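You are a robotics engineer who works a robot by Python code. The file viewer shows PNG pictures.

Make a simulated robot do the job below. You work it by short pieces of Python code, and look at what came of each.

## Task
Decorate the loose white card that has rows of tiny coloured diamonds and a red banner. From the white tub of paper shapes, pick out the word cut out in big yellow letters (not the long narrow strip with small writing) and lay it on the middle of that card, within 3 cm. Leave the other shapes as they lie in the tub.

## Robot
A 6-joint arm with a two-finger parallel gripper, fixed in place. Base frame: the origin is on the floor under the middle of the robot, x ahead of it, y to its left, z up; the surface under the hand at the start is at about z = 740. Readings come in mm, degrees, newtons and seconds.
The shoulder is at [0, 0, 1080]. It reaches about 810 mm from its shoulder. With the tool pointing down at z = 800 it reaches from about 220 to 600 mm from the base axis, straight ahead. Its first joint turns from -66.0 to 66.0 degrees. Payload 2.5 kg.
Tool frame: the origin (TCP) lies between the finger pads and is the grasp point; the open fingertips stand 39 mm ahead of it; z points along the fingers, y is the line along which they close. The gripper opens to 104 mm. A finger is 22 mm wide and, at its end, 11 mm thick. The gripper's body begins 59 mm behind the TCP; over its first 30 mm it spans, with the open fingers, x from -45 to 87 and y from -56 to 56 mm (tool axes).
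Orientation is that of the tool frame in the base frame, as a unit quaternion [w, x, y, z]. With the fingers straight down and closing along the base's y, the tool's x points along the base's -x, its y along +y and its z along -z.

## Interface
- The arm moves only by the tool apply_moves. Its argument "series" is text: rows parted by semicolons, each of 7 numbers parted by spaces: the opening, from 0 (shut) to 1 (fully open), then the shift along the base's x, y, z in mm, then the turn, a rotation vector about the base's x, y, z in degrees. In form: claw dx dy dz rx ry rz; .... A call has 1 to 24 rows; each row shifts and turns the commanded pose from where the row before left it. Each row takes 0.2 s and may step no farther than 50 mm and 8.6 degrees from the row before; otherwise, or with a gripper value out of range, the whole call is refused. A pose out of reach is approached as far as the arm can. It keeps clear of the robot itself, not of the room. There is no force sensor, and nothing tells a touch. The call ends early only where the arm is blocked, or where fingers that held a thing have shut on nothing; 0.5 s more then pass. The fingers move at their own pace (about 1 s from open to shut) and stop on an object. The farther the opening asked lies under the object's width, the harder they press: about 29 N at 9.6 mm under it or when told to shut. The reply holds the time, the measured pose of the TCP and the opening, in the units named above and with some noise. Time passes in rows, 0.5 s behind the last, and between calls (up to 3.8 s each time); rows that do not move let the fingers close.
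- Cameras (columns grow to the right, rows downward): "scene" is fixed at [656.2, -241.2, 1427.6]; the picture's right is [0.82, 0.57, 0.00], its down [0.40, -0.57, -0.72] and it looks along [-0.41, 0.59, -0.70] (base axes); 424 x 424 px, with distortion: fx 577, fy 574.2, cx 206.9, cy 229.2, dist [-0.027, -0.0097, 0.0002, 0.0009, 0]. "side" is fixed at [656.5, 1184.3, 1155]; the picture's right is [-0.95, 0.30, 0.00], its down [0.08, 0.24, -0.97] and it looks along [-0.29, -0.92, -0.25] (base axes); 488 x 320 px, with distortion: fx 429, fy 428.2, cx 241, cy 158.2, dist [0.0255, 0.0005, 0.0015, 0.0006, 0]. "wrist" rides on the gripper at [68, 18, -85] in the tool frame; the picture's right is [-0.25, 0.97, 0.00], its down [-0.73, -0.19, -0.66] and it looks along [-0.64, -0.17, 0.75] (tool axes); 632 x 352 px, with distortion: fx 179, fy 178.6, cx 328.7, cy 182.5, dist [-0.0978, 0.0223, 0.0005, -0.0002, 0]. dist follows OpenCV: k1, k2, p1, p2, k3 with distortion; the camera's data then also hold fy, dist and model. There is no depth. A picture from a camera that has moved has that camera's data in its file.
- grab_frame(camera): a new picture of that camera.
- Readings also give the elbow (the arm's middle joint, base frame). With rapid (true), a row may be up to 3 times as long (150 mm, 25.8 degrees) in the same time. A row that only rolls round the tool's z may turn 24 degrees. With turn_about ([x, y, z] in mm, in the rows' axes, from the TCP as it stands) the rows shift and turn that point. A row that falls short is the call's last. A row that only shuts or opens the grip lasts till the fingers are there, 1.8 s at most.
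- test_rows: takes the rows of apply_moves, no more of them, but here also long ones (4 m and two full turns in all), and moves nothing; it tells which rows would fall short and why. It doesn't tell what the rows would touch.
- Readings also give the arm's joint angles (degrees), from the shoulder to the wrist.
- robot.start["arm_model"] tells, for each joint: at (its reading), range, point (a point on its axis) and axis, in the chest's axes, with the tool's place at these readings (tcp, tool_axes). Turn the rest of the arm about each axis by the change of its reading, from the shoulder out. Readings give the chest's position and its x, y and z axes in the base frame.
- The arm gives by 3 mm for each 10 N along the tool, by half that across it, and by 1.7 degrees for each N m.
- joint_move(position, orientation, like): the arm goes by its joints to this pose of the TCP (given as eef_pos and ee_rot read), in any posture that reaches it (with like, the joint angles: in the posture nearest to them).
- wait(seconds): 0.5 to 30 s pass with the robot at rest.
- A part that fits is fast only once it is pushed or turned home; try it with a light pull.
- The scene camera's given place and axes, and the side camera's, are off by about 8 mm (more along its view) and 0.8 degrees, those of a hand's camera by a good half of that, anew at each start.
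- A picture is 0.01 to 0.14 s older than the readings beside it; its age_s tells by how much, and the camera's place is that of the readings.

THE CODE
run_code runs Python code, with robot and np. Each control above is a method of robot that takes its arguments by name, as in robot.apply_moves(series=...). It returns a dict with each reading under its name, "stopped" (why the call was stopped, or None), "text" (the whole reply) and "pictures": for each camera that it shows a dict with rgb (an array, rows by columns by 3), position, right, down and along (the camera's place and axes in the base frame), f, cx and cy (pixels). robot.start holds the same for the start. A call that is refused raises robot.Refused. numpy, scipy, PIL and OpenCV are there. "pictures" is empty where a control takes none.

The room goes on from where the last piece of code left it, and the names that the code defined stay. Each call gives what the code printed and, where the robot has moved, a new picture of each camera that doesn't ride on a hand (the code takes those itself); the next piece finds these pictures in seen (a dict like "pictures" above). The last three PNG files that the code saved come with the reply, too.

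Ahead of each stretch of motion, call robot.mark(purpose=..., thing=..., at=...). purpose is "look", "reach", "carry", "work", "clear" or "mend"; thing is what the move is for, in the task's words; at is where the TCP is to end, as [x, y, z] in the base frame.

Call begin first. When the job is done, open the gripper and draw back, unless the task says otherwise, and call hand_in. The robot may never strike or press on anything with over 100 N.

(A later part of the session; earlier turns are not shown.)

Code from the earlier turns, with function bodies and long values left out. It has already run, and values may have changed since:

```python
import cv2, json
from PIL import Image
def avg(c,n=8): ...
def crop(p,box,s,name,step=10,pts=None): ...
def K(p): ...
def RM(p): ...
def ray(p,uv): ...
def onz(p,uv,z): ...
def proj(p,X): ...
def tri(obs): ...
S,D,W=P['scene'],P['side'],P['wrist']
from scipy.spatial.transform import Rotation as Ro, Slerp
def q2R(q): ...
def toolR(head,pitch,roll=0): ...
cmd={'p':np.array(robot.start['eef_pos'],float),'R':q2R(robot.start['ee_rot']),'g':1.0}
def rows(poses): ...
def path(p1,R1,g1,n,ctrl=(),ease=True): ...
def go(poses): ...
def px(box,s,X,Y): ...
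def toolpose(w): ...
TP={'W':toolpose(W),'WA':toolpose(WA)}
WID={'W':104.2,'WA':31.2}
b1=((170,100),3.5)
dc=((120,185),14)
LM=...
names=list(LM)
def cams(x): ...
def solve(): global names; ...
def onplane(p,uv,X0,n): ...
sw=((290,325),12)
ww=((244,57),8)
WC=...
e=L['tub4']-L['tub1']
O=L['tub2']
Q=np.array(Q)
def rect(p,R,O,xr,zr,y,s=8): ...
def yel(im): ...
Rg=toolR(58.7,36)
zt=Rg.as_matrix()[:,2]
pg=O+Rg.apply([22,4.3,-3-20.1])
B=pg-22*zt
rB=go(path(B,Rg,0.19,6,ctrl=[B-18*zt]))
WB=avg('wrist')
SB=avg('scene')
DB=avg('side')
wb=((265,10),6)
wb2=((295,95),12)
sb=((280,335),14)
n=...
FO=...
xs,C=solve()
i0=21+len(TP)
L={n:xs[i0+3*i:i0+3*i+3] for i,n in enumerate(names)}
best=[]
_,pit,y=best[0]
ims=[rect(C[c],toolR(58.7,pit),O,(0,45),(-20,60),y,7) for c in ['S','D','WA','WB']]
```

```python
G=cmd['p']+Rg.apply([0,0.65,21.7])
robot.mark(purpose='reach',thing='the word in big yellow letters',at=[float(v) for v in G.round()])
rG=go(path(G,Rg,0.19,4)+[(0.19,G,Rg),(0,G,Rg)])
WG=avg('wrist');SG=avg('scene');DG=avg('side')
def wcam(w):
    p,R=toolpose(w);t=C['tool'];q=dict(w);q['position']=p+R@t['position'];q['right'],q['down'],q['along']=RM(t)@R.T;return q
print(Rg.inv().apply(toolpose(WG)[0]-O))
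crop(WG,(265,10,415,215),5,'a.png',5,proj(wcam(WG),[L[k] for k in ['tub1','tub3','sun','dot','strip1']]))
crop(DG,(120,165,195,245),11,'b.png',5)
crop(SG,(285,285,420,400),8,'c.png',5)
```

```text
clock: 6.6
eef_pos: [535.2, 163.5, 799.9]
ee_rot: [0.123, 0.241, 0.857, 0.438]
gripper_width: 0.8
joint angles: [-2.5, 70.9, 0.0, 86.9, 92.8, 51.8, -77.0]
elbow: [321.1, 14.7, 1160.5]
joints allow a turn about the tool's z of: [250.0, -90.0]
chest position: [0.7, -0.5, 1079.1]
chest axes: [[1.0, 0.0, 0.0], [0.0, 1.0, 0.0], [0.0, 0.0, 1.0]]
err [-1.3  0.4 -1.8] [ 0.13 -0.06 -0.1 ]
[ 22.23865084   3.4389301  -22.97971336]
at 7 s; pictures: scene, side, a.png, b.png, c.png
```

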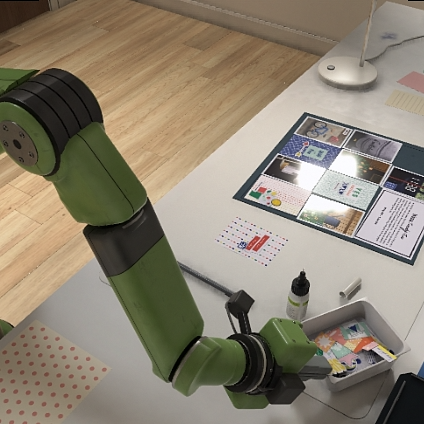

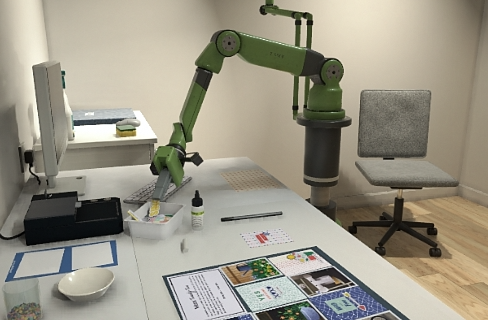

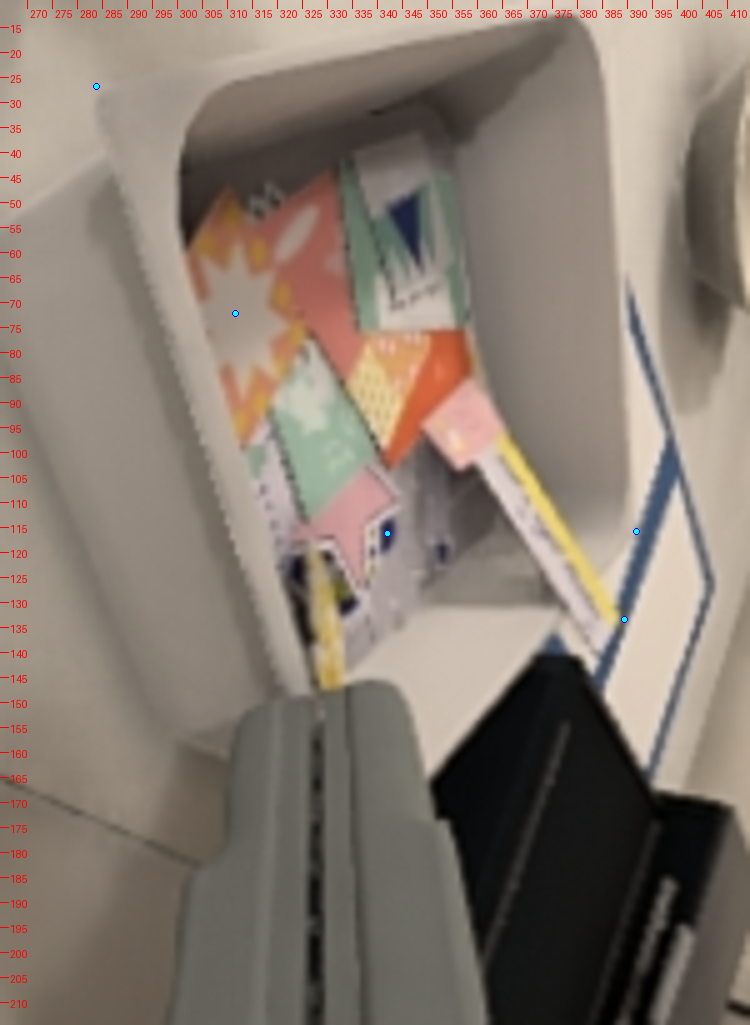

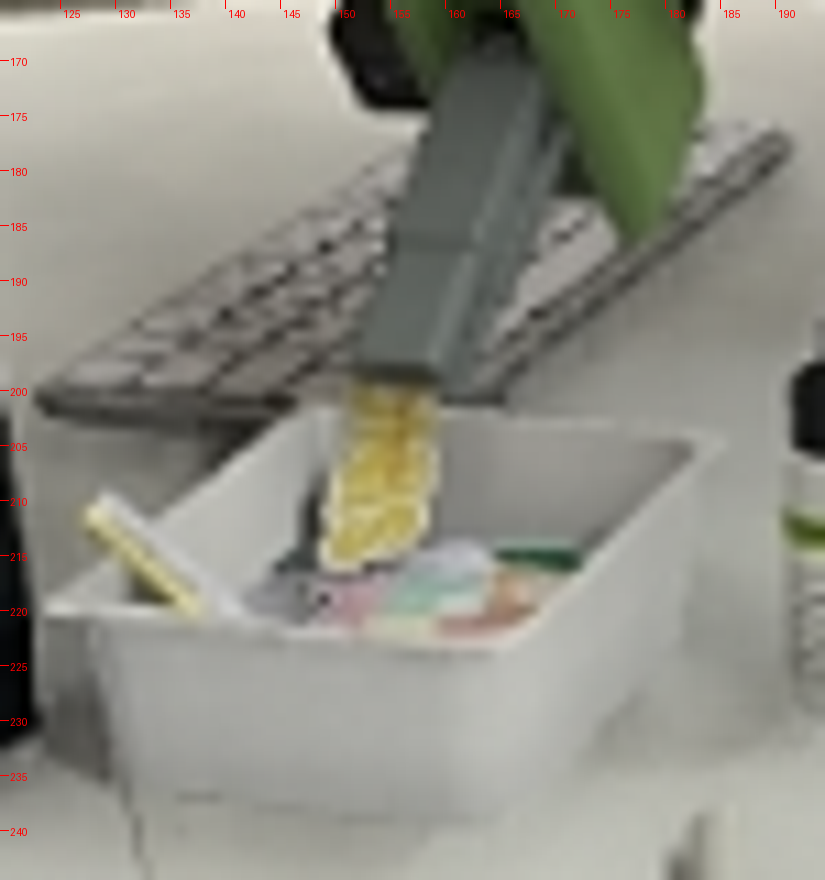

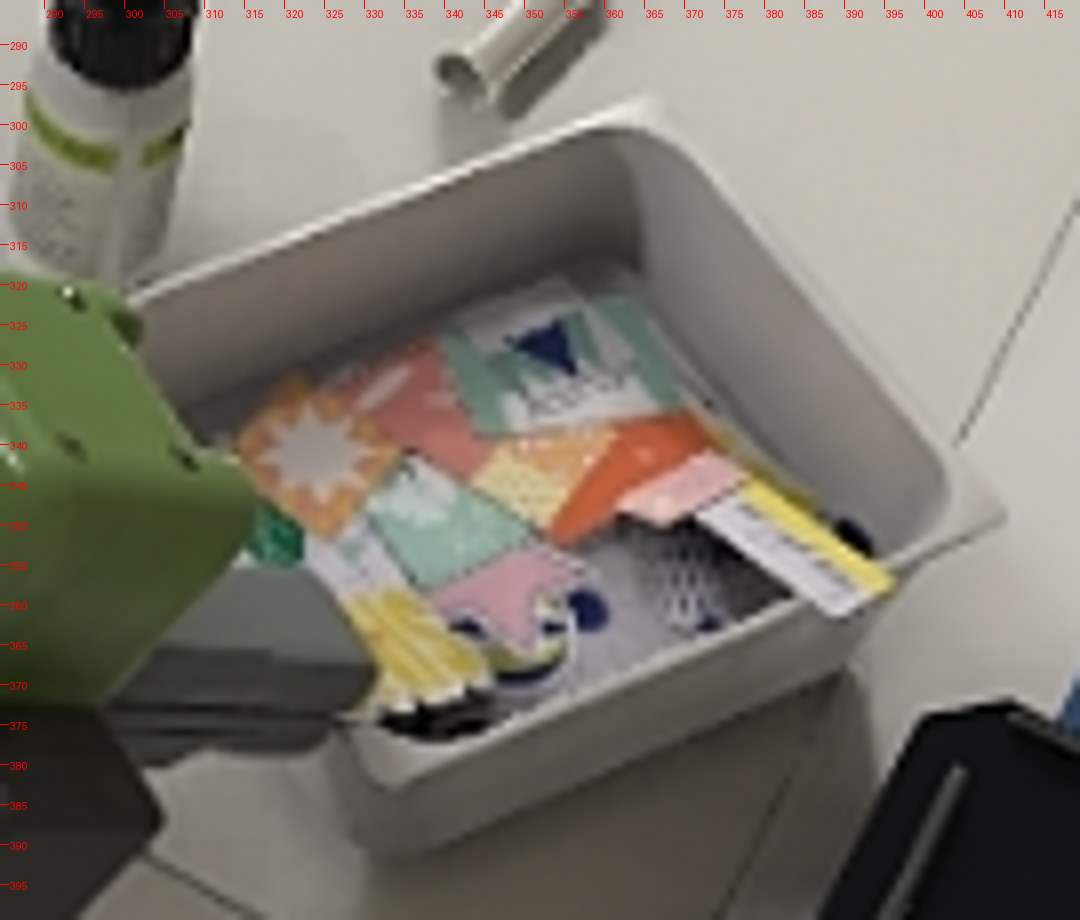

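```python
cc=np.mean([L[k] for k in ['cardA','cardB','cardC','cardD']],0);print(cc)
Rp=toolR(77,44);hp=np.array([np.cos(np.radians(77)),np.sin(np.radians(77)),0]);xp=Rp.as_matrix()[:,0]
Pp=cc+26*hp-3.3*xp-Rp.apply([0,0,69])+[0,0,2.5];print(Pp)
robot.mark(purpose='carry',thing='the word in big yellow letters',at=[float(v) for v in Pp.round()])
U1=G+np.array([-18,-8,62.])
rU=go(path(U1,Rg,0,5,ctrl=[G+[0,0,35]]))
WU=avg('wrist');SU=avg('scene');DU=avg('side')
wt=np.array([(9,0,11),(-12,0,18),(18,0,61),(-2,0,69.)])
p,R=toolpose(WU);X=p+wt@R.T
crop(WU,(220,0,420,200),5,'a.png',10,proj(wcam(WU),X))
crop(DU,(120,150,200,245),10,'b.png',5,proj(C['D'],X))
crop(SU,(270,285,420,400),7,'c.png',5,proj(C['S'],X))
print([onplane(C['tool'],uv,[22,0,0],np.array([1,0,0])).round(1) for uv in [(510,239),(560,262),(631,320),(160,285),(120,350)]])
```

```text
[329.22332779 363.92242715 741.15511631]
[327.1221554  340.15139177 791.58654387]
clock: 8.0
eef_pos: [517.9, 154.5, 863.3]
ee_rot: [0.124, 0.242, 0.857, 0.438]
gripper_width: 0.8
joint angles: [-1.5, 59.7, 0.0, 97.2, 90.8, 51.9, -75.6]
elbow: [299.3, 6.6, 1221.9]
joints allow a turn about the tool's z of: [240.0, -90.0]
chest position: [0.7, -0.5, 1079.1]
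chest axes: [[1.0, 0.0, 0.0], [0.0, 1.0, 0.0], [0.0, 0.0, 1.0]]
err [-0.6 -0.6 -0.4] [ 0.11 -0.11 -0.25]
[array([ 22. ,  48.3, -62. ]), array([ 22. ,  53.4, -68.2]), array([ 22. ,  53.4, -76.4]), array([ 22. , -54.9, -63.9]), array([ 22. , -53.2, -79.1])]
at 8 s; pictures: scene, side, a.png, b.png, c.png
```

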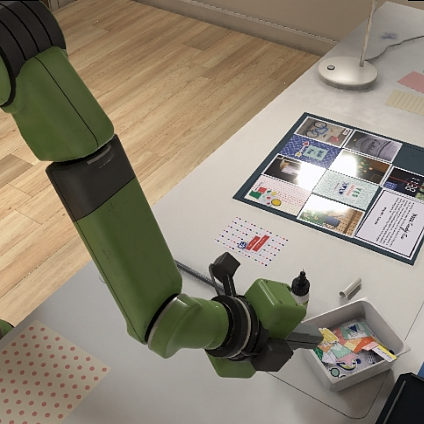

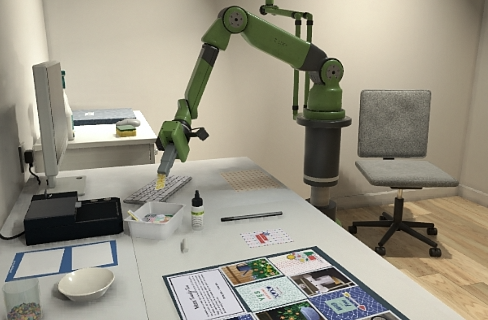

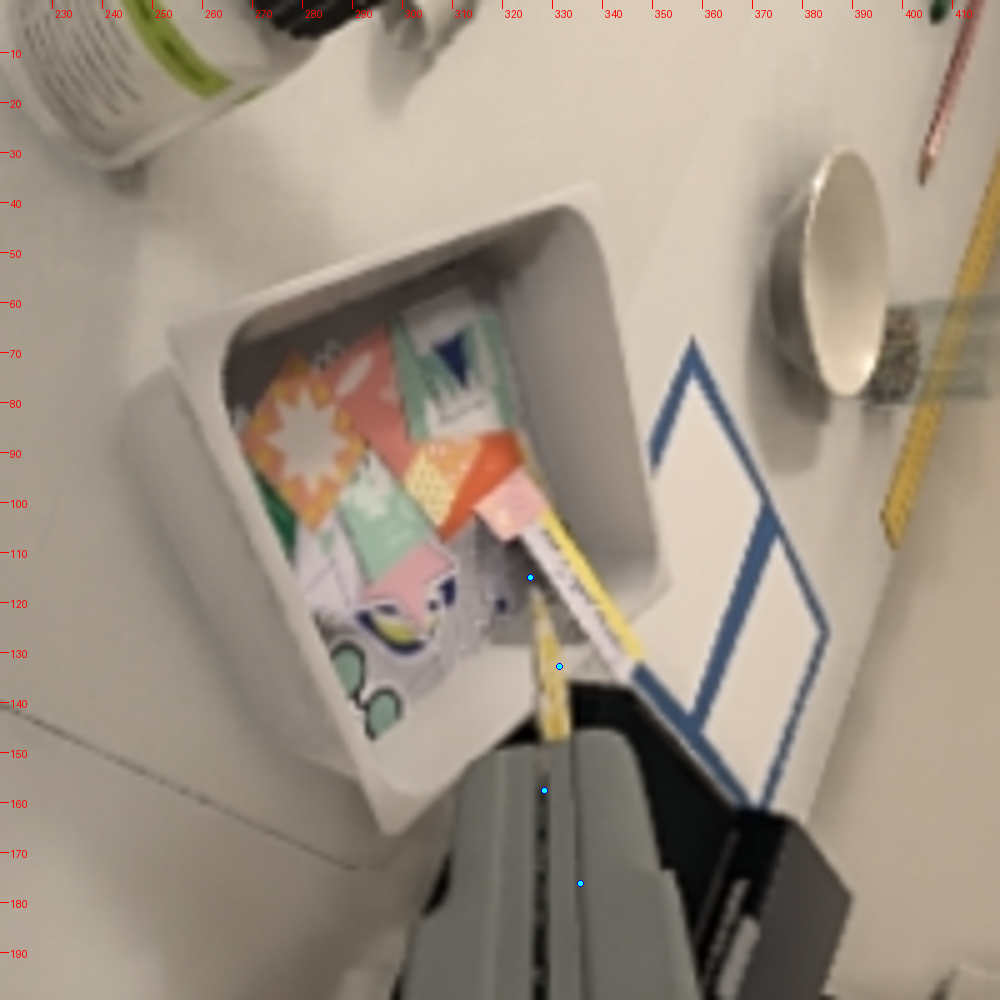

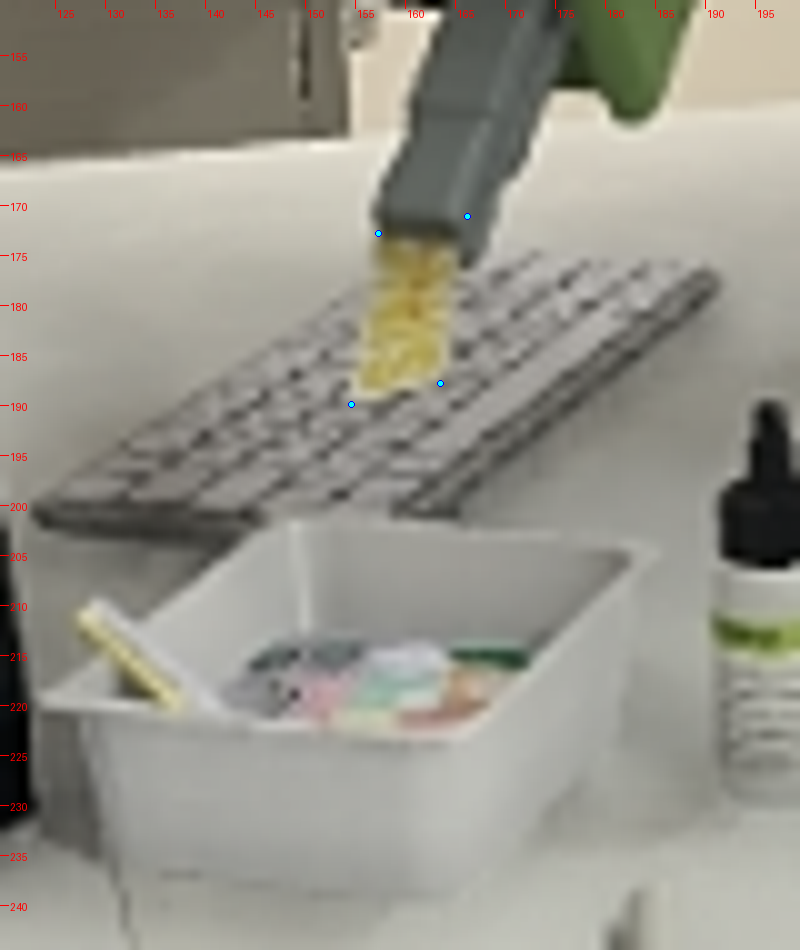

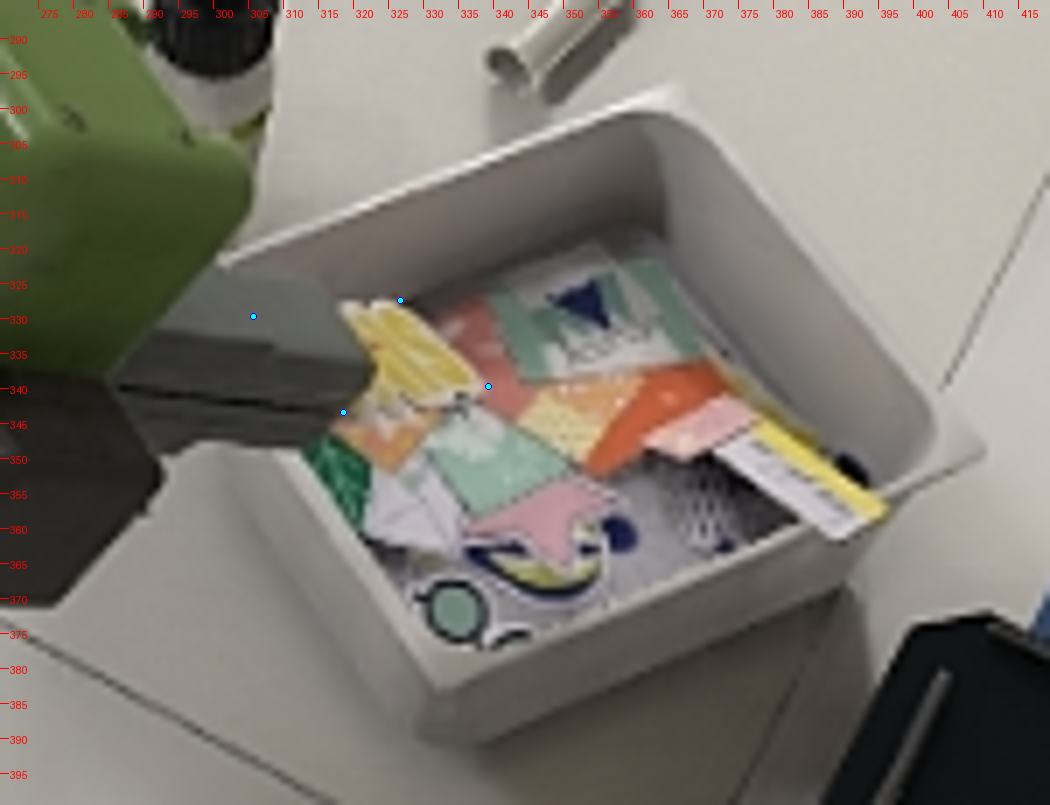

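```python
Rp=toolR(77,42);Pp=cc+26*hp-3.3*xp-Rp.apply([0,0,68])+[0,0,2.5];print(Pp)
H=Pp+[0,0,15]
ps=path(H,Rp,0,14,ctrl=[[420,150,905],[H[0],H[1]-20,885]])
pts=np.r_[wt,[(sx,sy,z) for sx in (-45,87) for sy in (-56,56) for z in (-59,-115)]]
dmin=1e9
for g,p,R in ps:
    X=p+R.apply(pts);d=np.hypot(np.maximum(np.linalg.norm(X[:,:2]-L['glue'][:2],axis=1)-15,0),np.maximum(X[:,2]-848,0));dmin=min(dmin,d.min())
t=robot.test_rows(series=rows(ps+[(0,Pp,Rp)]))['text'];print(dmin,t)
if dmin>12 and 'every row' in t:
    robot.mark(purpose='carry',thing='the word in big yellow letters',at=[float(v) for v in Pp.round()])
    rH=go(ps)
    WH=avg('wrist');SH=avg('scene');DH=avg('side')
    p,R=toolpose(WH);X=np.r_[p+wt@R.T,[L[k] for k in ['cardA','cardB','cardC','cardD','ban1','ban2']],[cc]];print(X.round(1),p-H)
    crop(WH,(220,20,420,220),5,'a.png',10,proj(wcam(WH),X))
    crop(DH,(220,180,310,260),10,'b.png',5,proj(C['D'],X))
    crop(SH,(190,180,310,290),8,'c.png',5,proj(C['S'],X))
```

```text
[326.91983399 339.27504148 789.15599754]
13.047447961699 every row is in reach
clock: 11.2
eef_pos: [325.1, 339.9, 803.3]
ee_rot: [0.046, 0.104, 0.907, 0.406]
gripper_width: 0.8
joint angles: [-32.9, 62.1, 0.0, 114.7, 119.6, 53.6, -101.0]
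elbow: [257.2, 165.8, 1211.8]
joints allow a turn about the tool's z of: [270.0, -70.0]
chest position: [0.7, -0.5, 1079.1]
chest axes: [[1.0, 0.0, 0.0], [0.0, 1.0, 0.0], [0.0, 0.0, 1.0]]
err [-1.8  0.6 -0.9] [ 0.23  0.01 -0.06]
[[318.9 348.7 796.9]
 [340.6 349.1 792.2]
 [318.5 387.1 763.5]
 [339.3 388.4 758.2]
 [375.8 328.7 740.9]
 [376.2 397.7 741. ]
 [282.  331.2 741.5]
 [282.9 398.  741.2]
 [347.8 345.6 741.6]
 [348.8 388.6 741.9]
 [329.2 363.9 741.2]] [-1.05894345 -0.53384888  0.07804059]
at 11 s; pictures: scene, side, a.png, b.png, c.png
```

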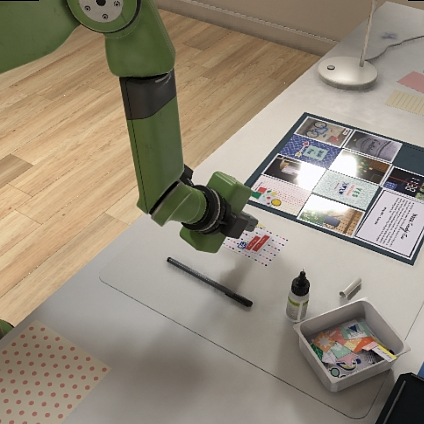

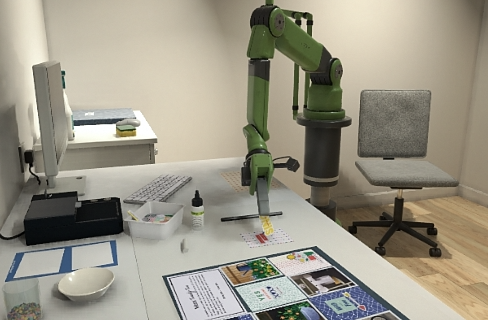

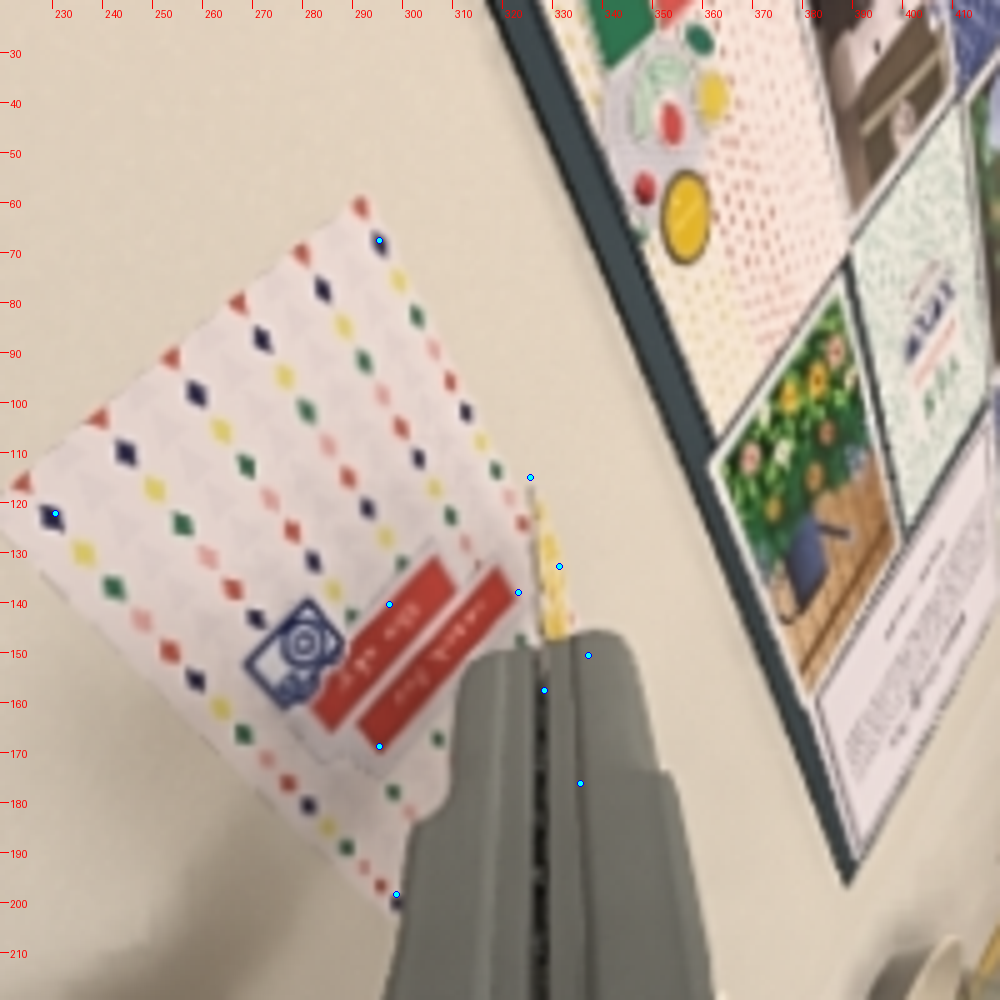

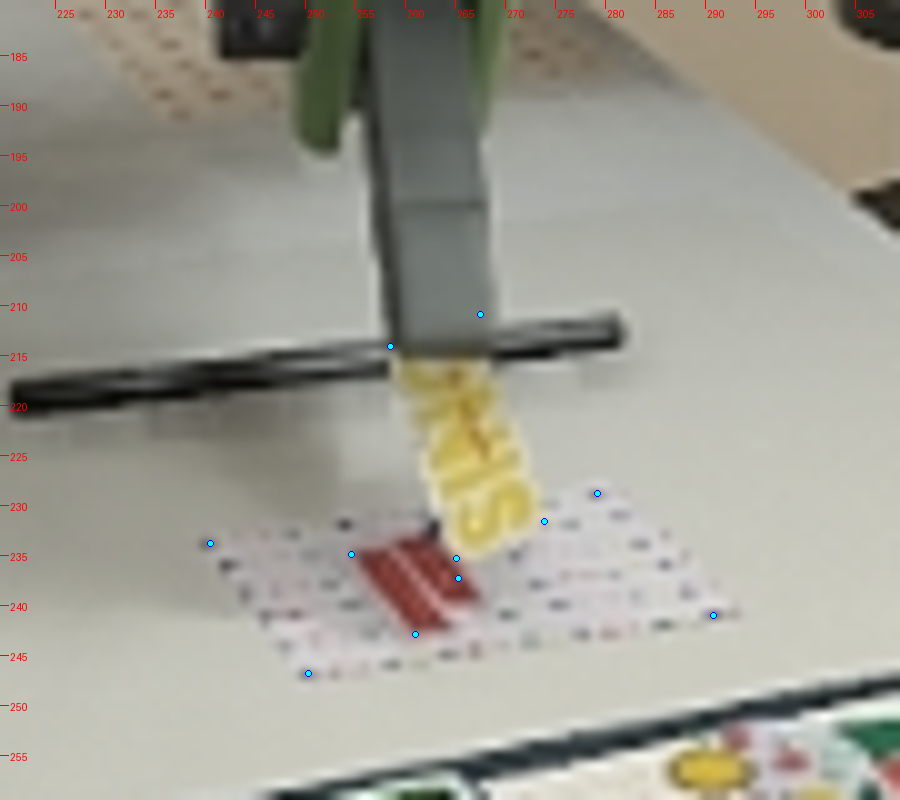

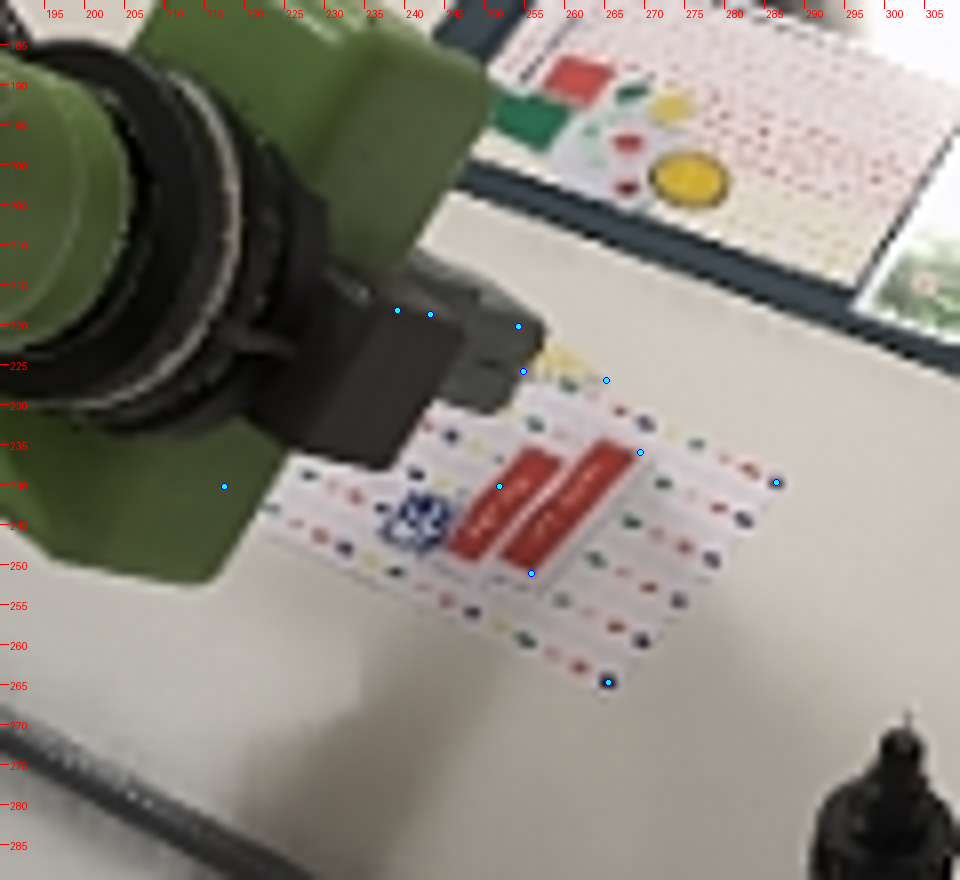

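```python
Pf=cmd['p']+np.array([-1,0,-15.5])
robot.mark(purpose='carry',thing='the word in big yellow letters',at=[float(v) for v in Pf.round()])
r=go(path(Pf,Rp,0,3))
E1=Pf-32*hp; E2=Pf-75*hp+[0,0,75]
robot.mark(purpose='clear',thing='the word in big yellow letters',at=[float(v) for v in E2.round()])
ps=[(0.2,Pf,Rp),(0.2,Pf-7*hp+[0,0,-1.5],Rp),(0.2,Pf-18*hp+[0,0,-3],Rp),(0.2,Pf-32*hp+[0,0,-2],Rp),
    (0.25,Pf-47*hp+[0,0,8],Rp),(0.33,Pf-60*hp+[0,0,28],Rp),(0.42,Pf-69*hp+[0,0,52],Rp),(0.5,Pf-74*hp+[0,0,69],Rp),(0.55,E2,Rp)]
r=go(ps)
WE=avg('wrist');SE=avg('scene');DE=avg('side')
crop(WE,(200,0,400,200),5,'a.png',10,proj(wcam(WE),[cc]))
crop(DE,(220,180,310,260),10,'b.png',5)
crop(SE,(190,180,310,290),8,'c.png',5)
```

```text
clock: 12.2
eef_pos: [326.3, 340.2, 787.0]
ee_rot: [0.046, 0.105, 0.907, 0.405]
gripper_width: 0.8
joint angles: [-32.9, 65.0, 0.0, 113.1, 120.2, 54.6, -102.5]
elbow: [261.4, 165.6, 1193.9]
joints allow a turn about the tool's z of: [270.0, -70.0]
chest position: [0.7, -0.5, 1079.1]
chest axes: [[1.0, 0.0, 0.0], [0.0, 1.0, 0.0], [0.0, 0.0, 1.0]]
err [ 0.4  0.9 -1.7] [ 0.13  0.06 -0.17]
clock: 15.3
eef_pos: [308.8, 265.6, 862.7]
ee_rot: [0.046, 0.105, 0.907, 0.404]
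gripper_width: 57.1
joint angles: [-22.7, 49.8, 0.0, 130.1, 110.8, 56.0, -104.7]
elbow: [249.3, 100.3, 1272.3]
joints allow a turn about the tool's z of: [270.0, -60.0]
chest position: [0.7, -0.5, 1079.1]
chest axes: [[1.0, 0.0, 0.0], [0.0, 1.0, 0.0], [0.0, 0.0, 1.0]]
err [-0.2 -0.6 -1. ] [ 0.03  0.08 -0.17]
at 15 s; pictures: scene, side, a.png, b.png, c.png
```

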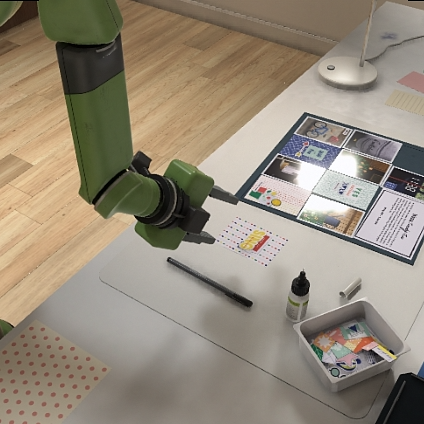

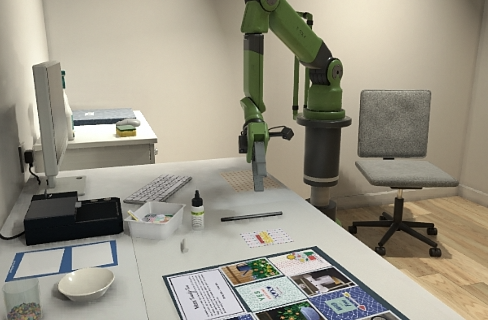

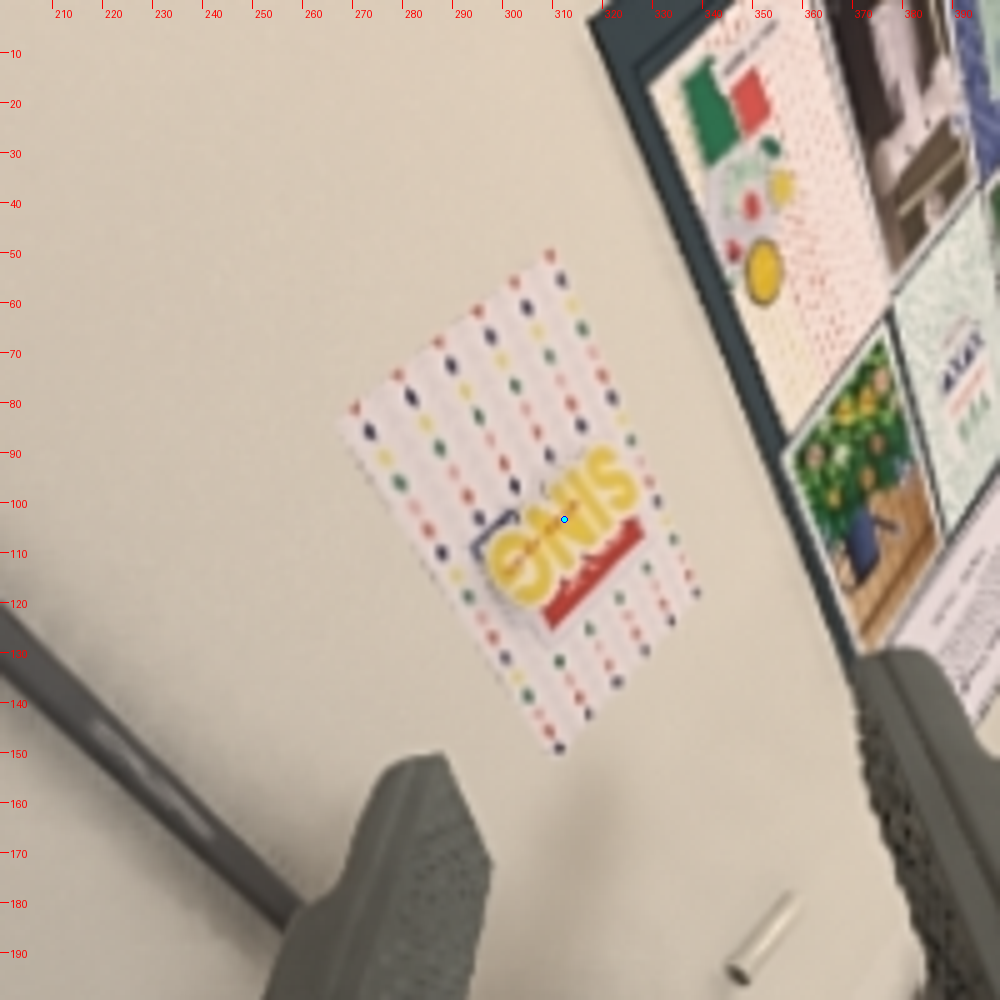

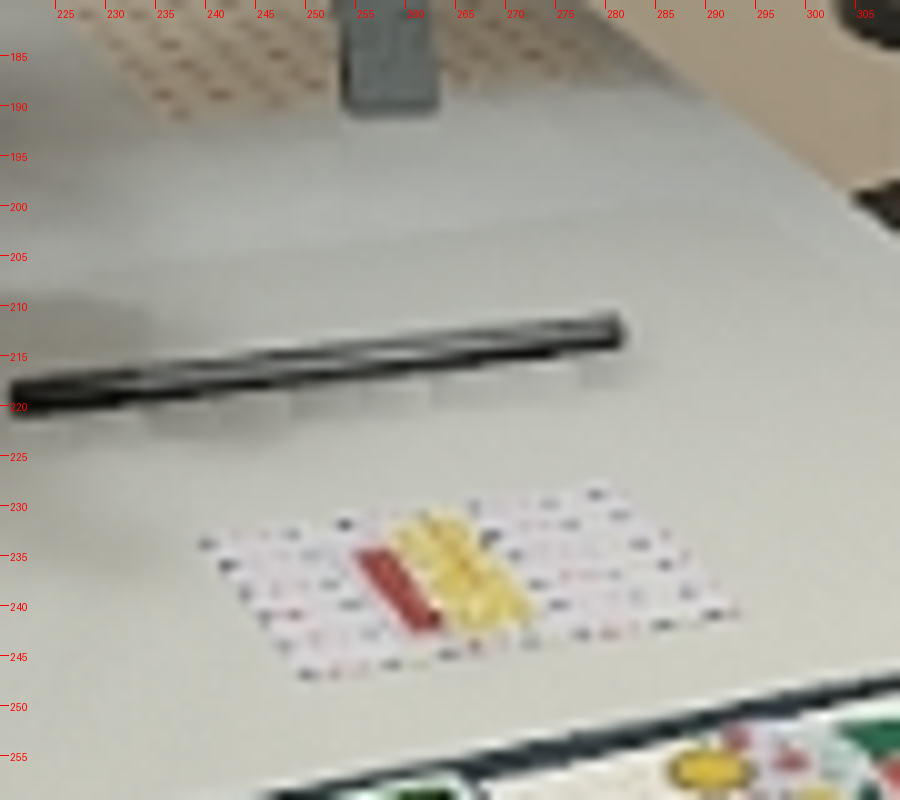

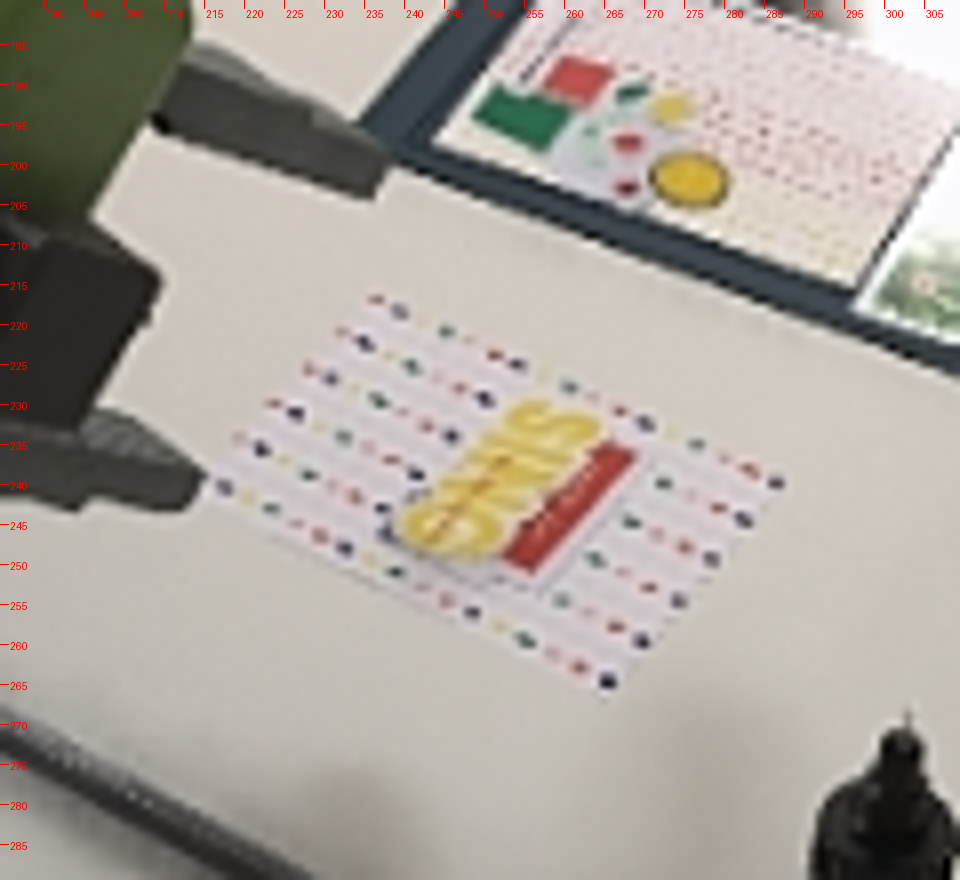

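```python
we=((200,0),5);w=wcam(WE)
card=np.array([onz(w,px(*we,*q),741.3) for q in [(555,245),(335,423),(553,763),(705,592)]]);print(card.round(1),card.mean(0))
word=np.array([onz(w,px(*we,*q),743) for q in [(607,437),(643,500),(523,620),(477,553)]]);print(word.mean(0),np.linalg.norm((word.mean(0)-card.mean(0))[:2]))
Image.fromarray(np.hstack([S['rgb'][200:,150:],SE['rgb'][200:,150:]])).resize((1370,560),Image.BICUBIC).save('a.png')
```

```text
[[277.3 398.2 741.3]
 [277.2 323.9 741.3]
 [377.7 322.2 741.3]
 [378.8 398.4 741.3]] [327.76055698 360.65649097 741.3       ]
[329.5663216  362.01885931 743.        ] 2.2620418598100573
at 15 s; pictures: a.png
```

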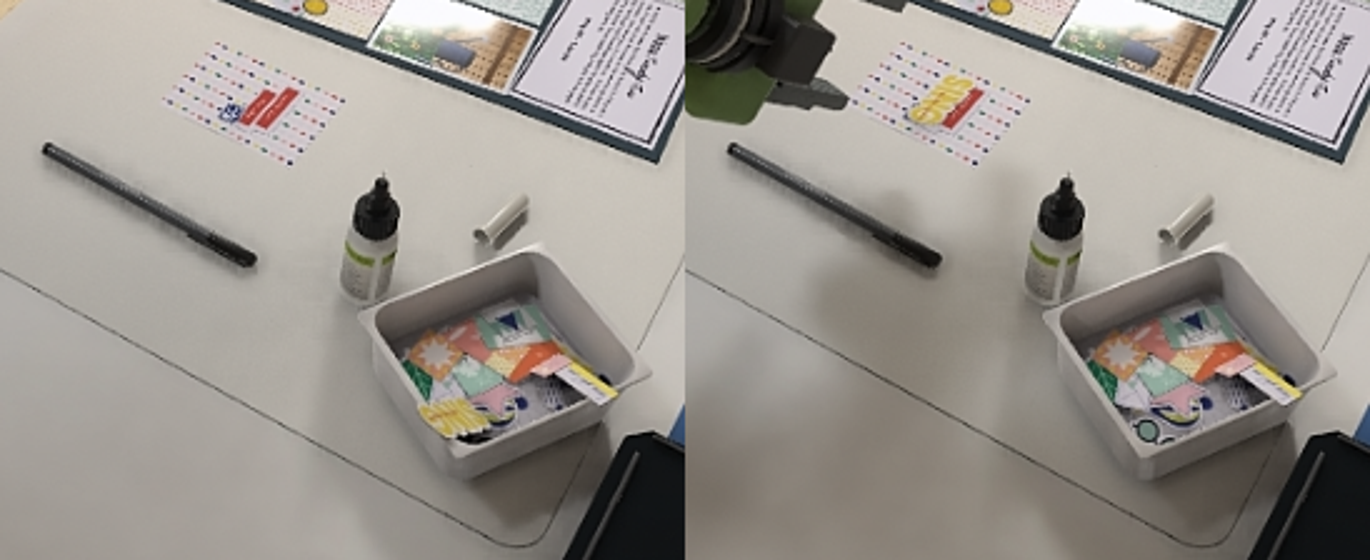

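Request:
hand_in()

```text
Handed in.
```

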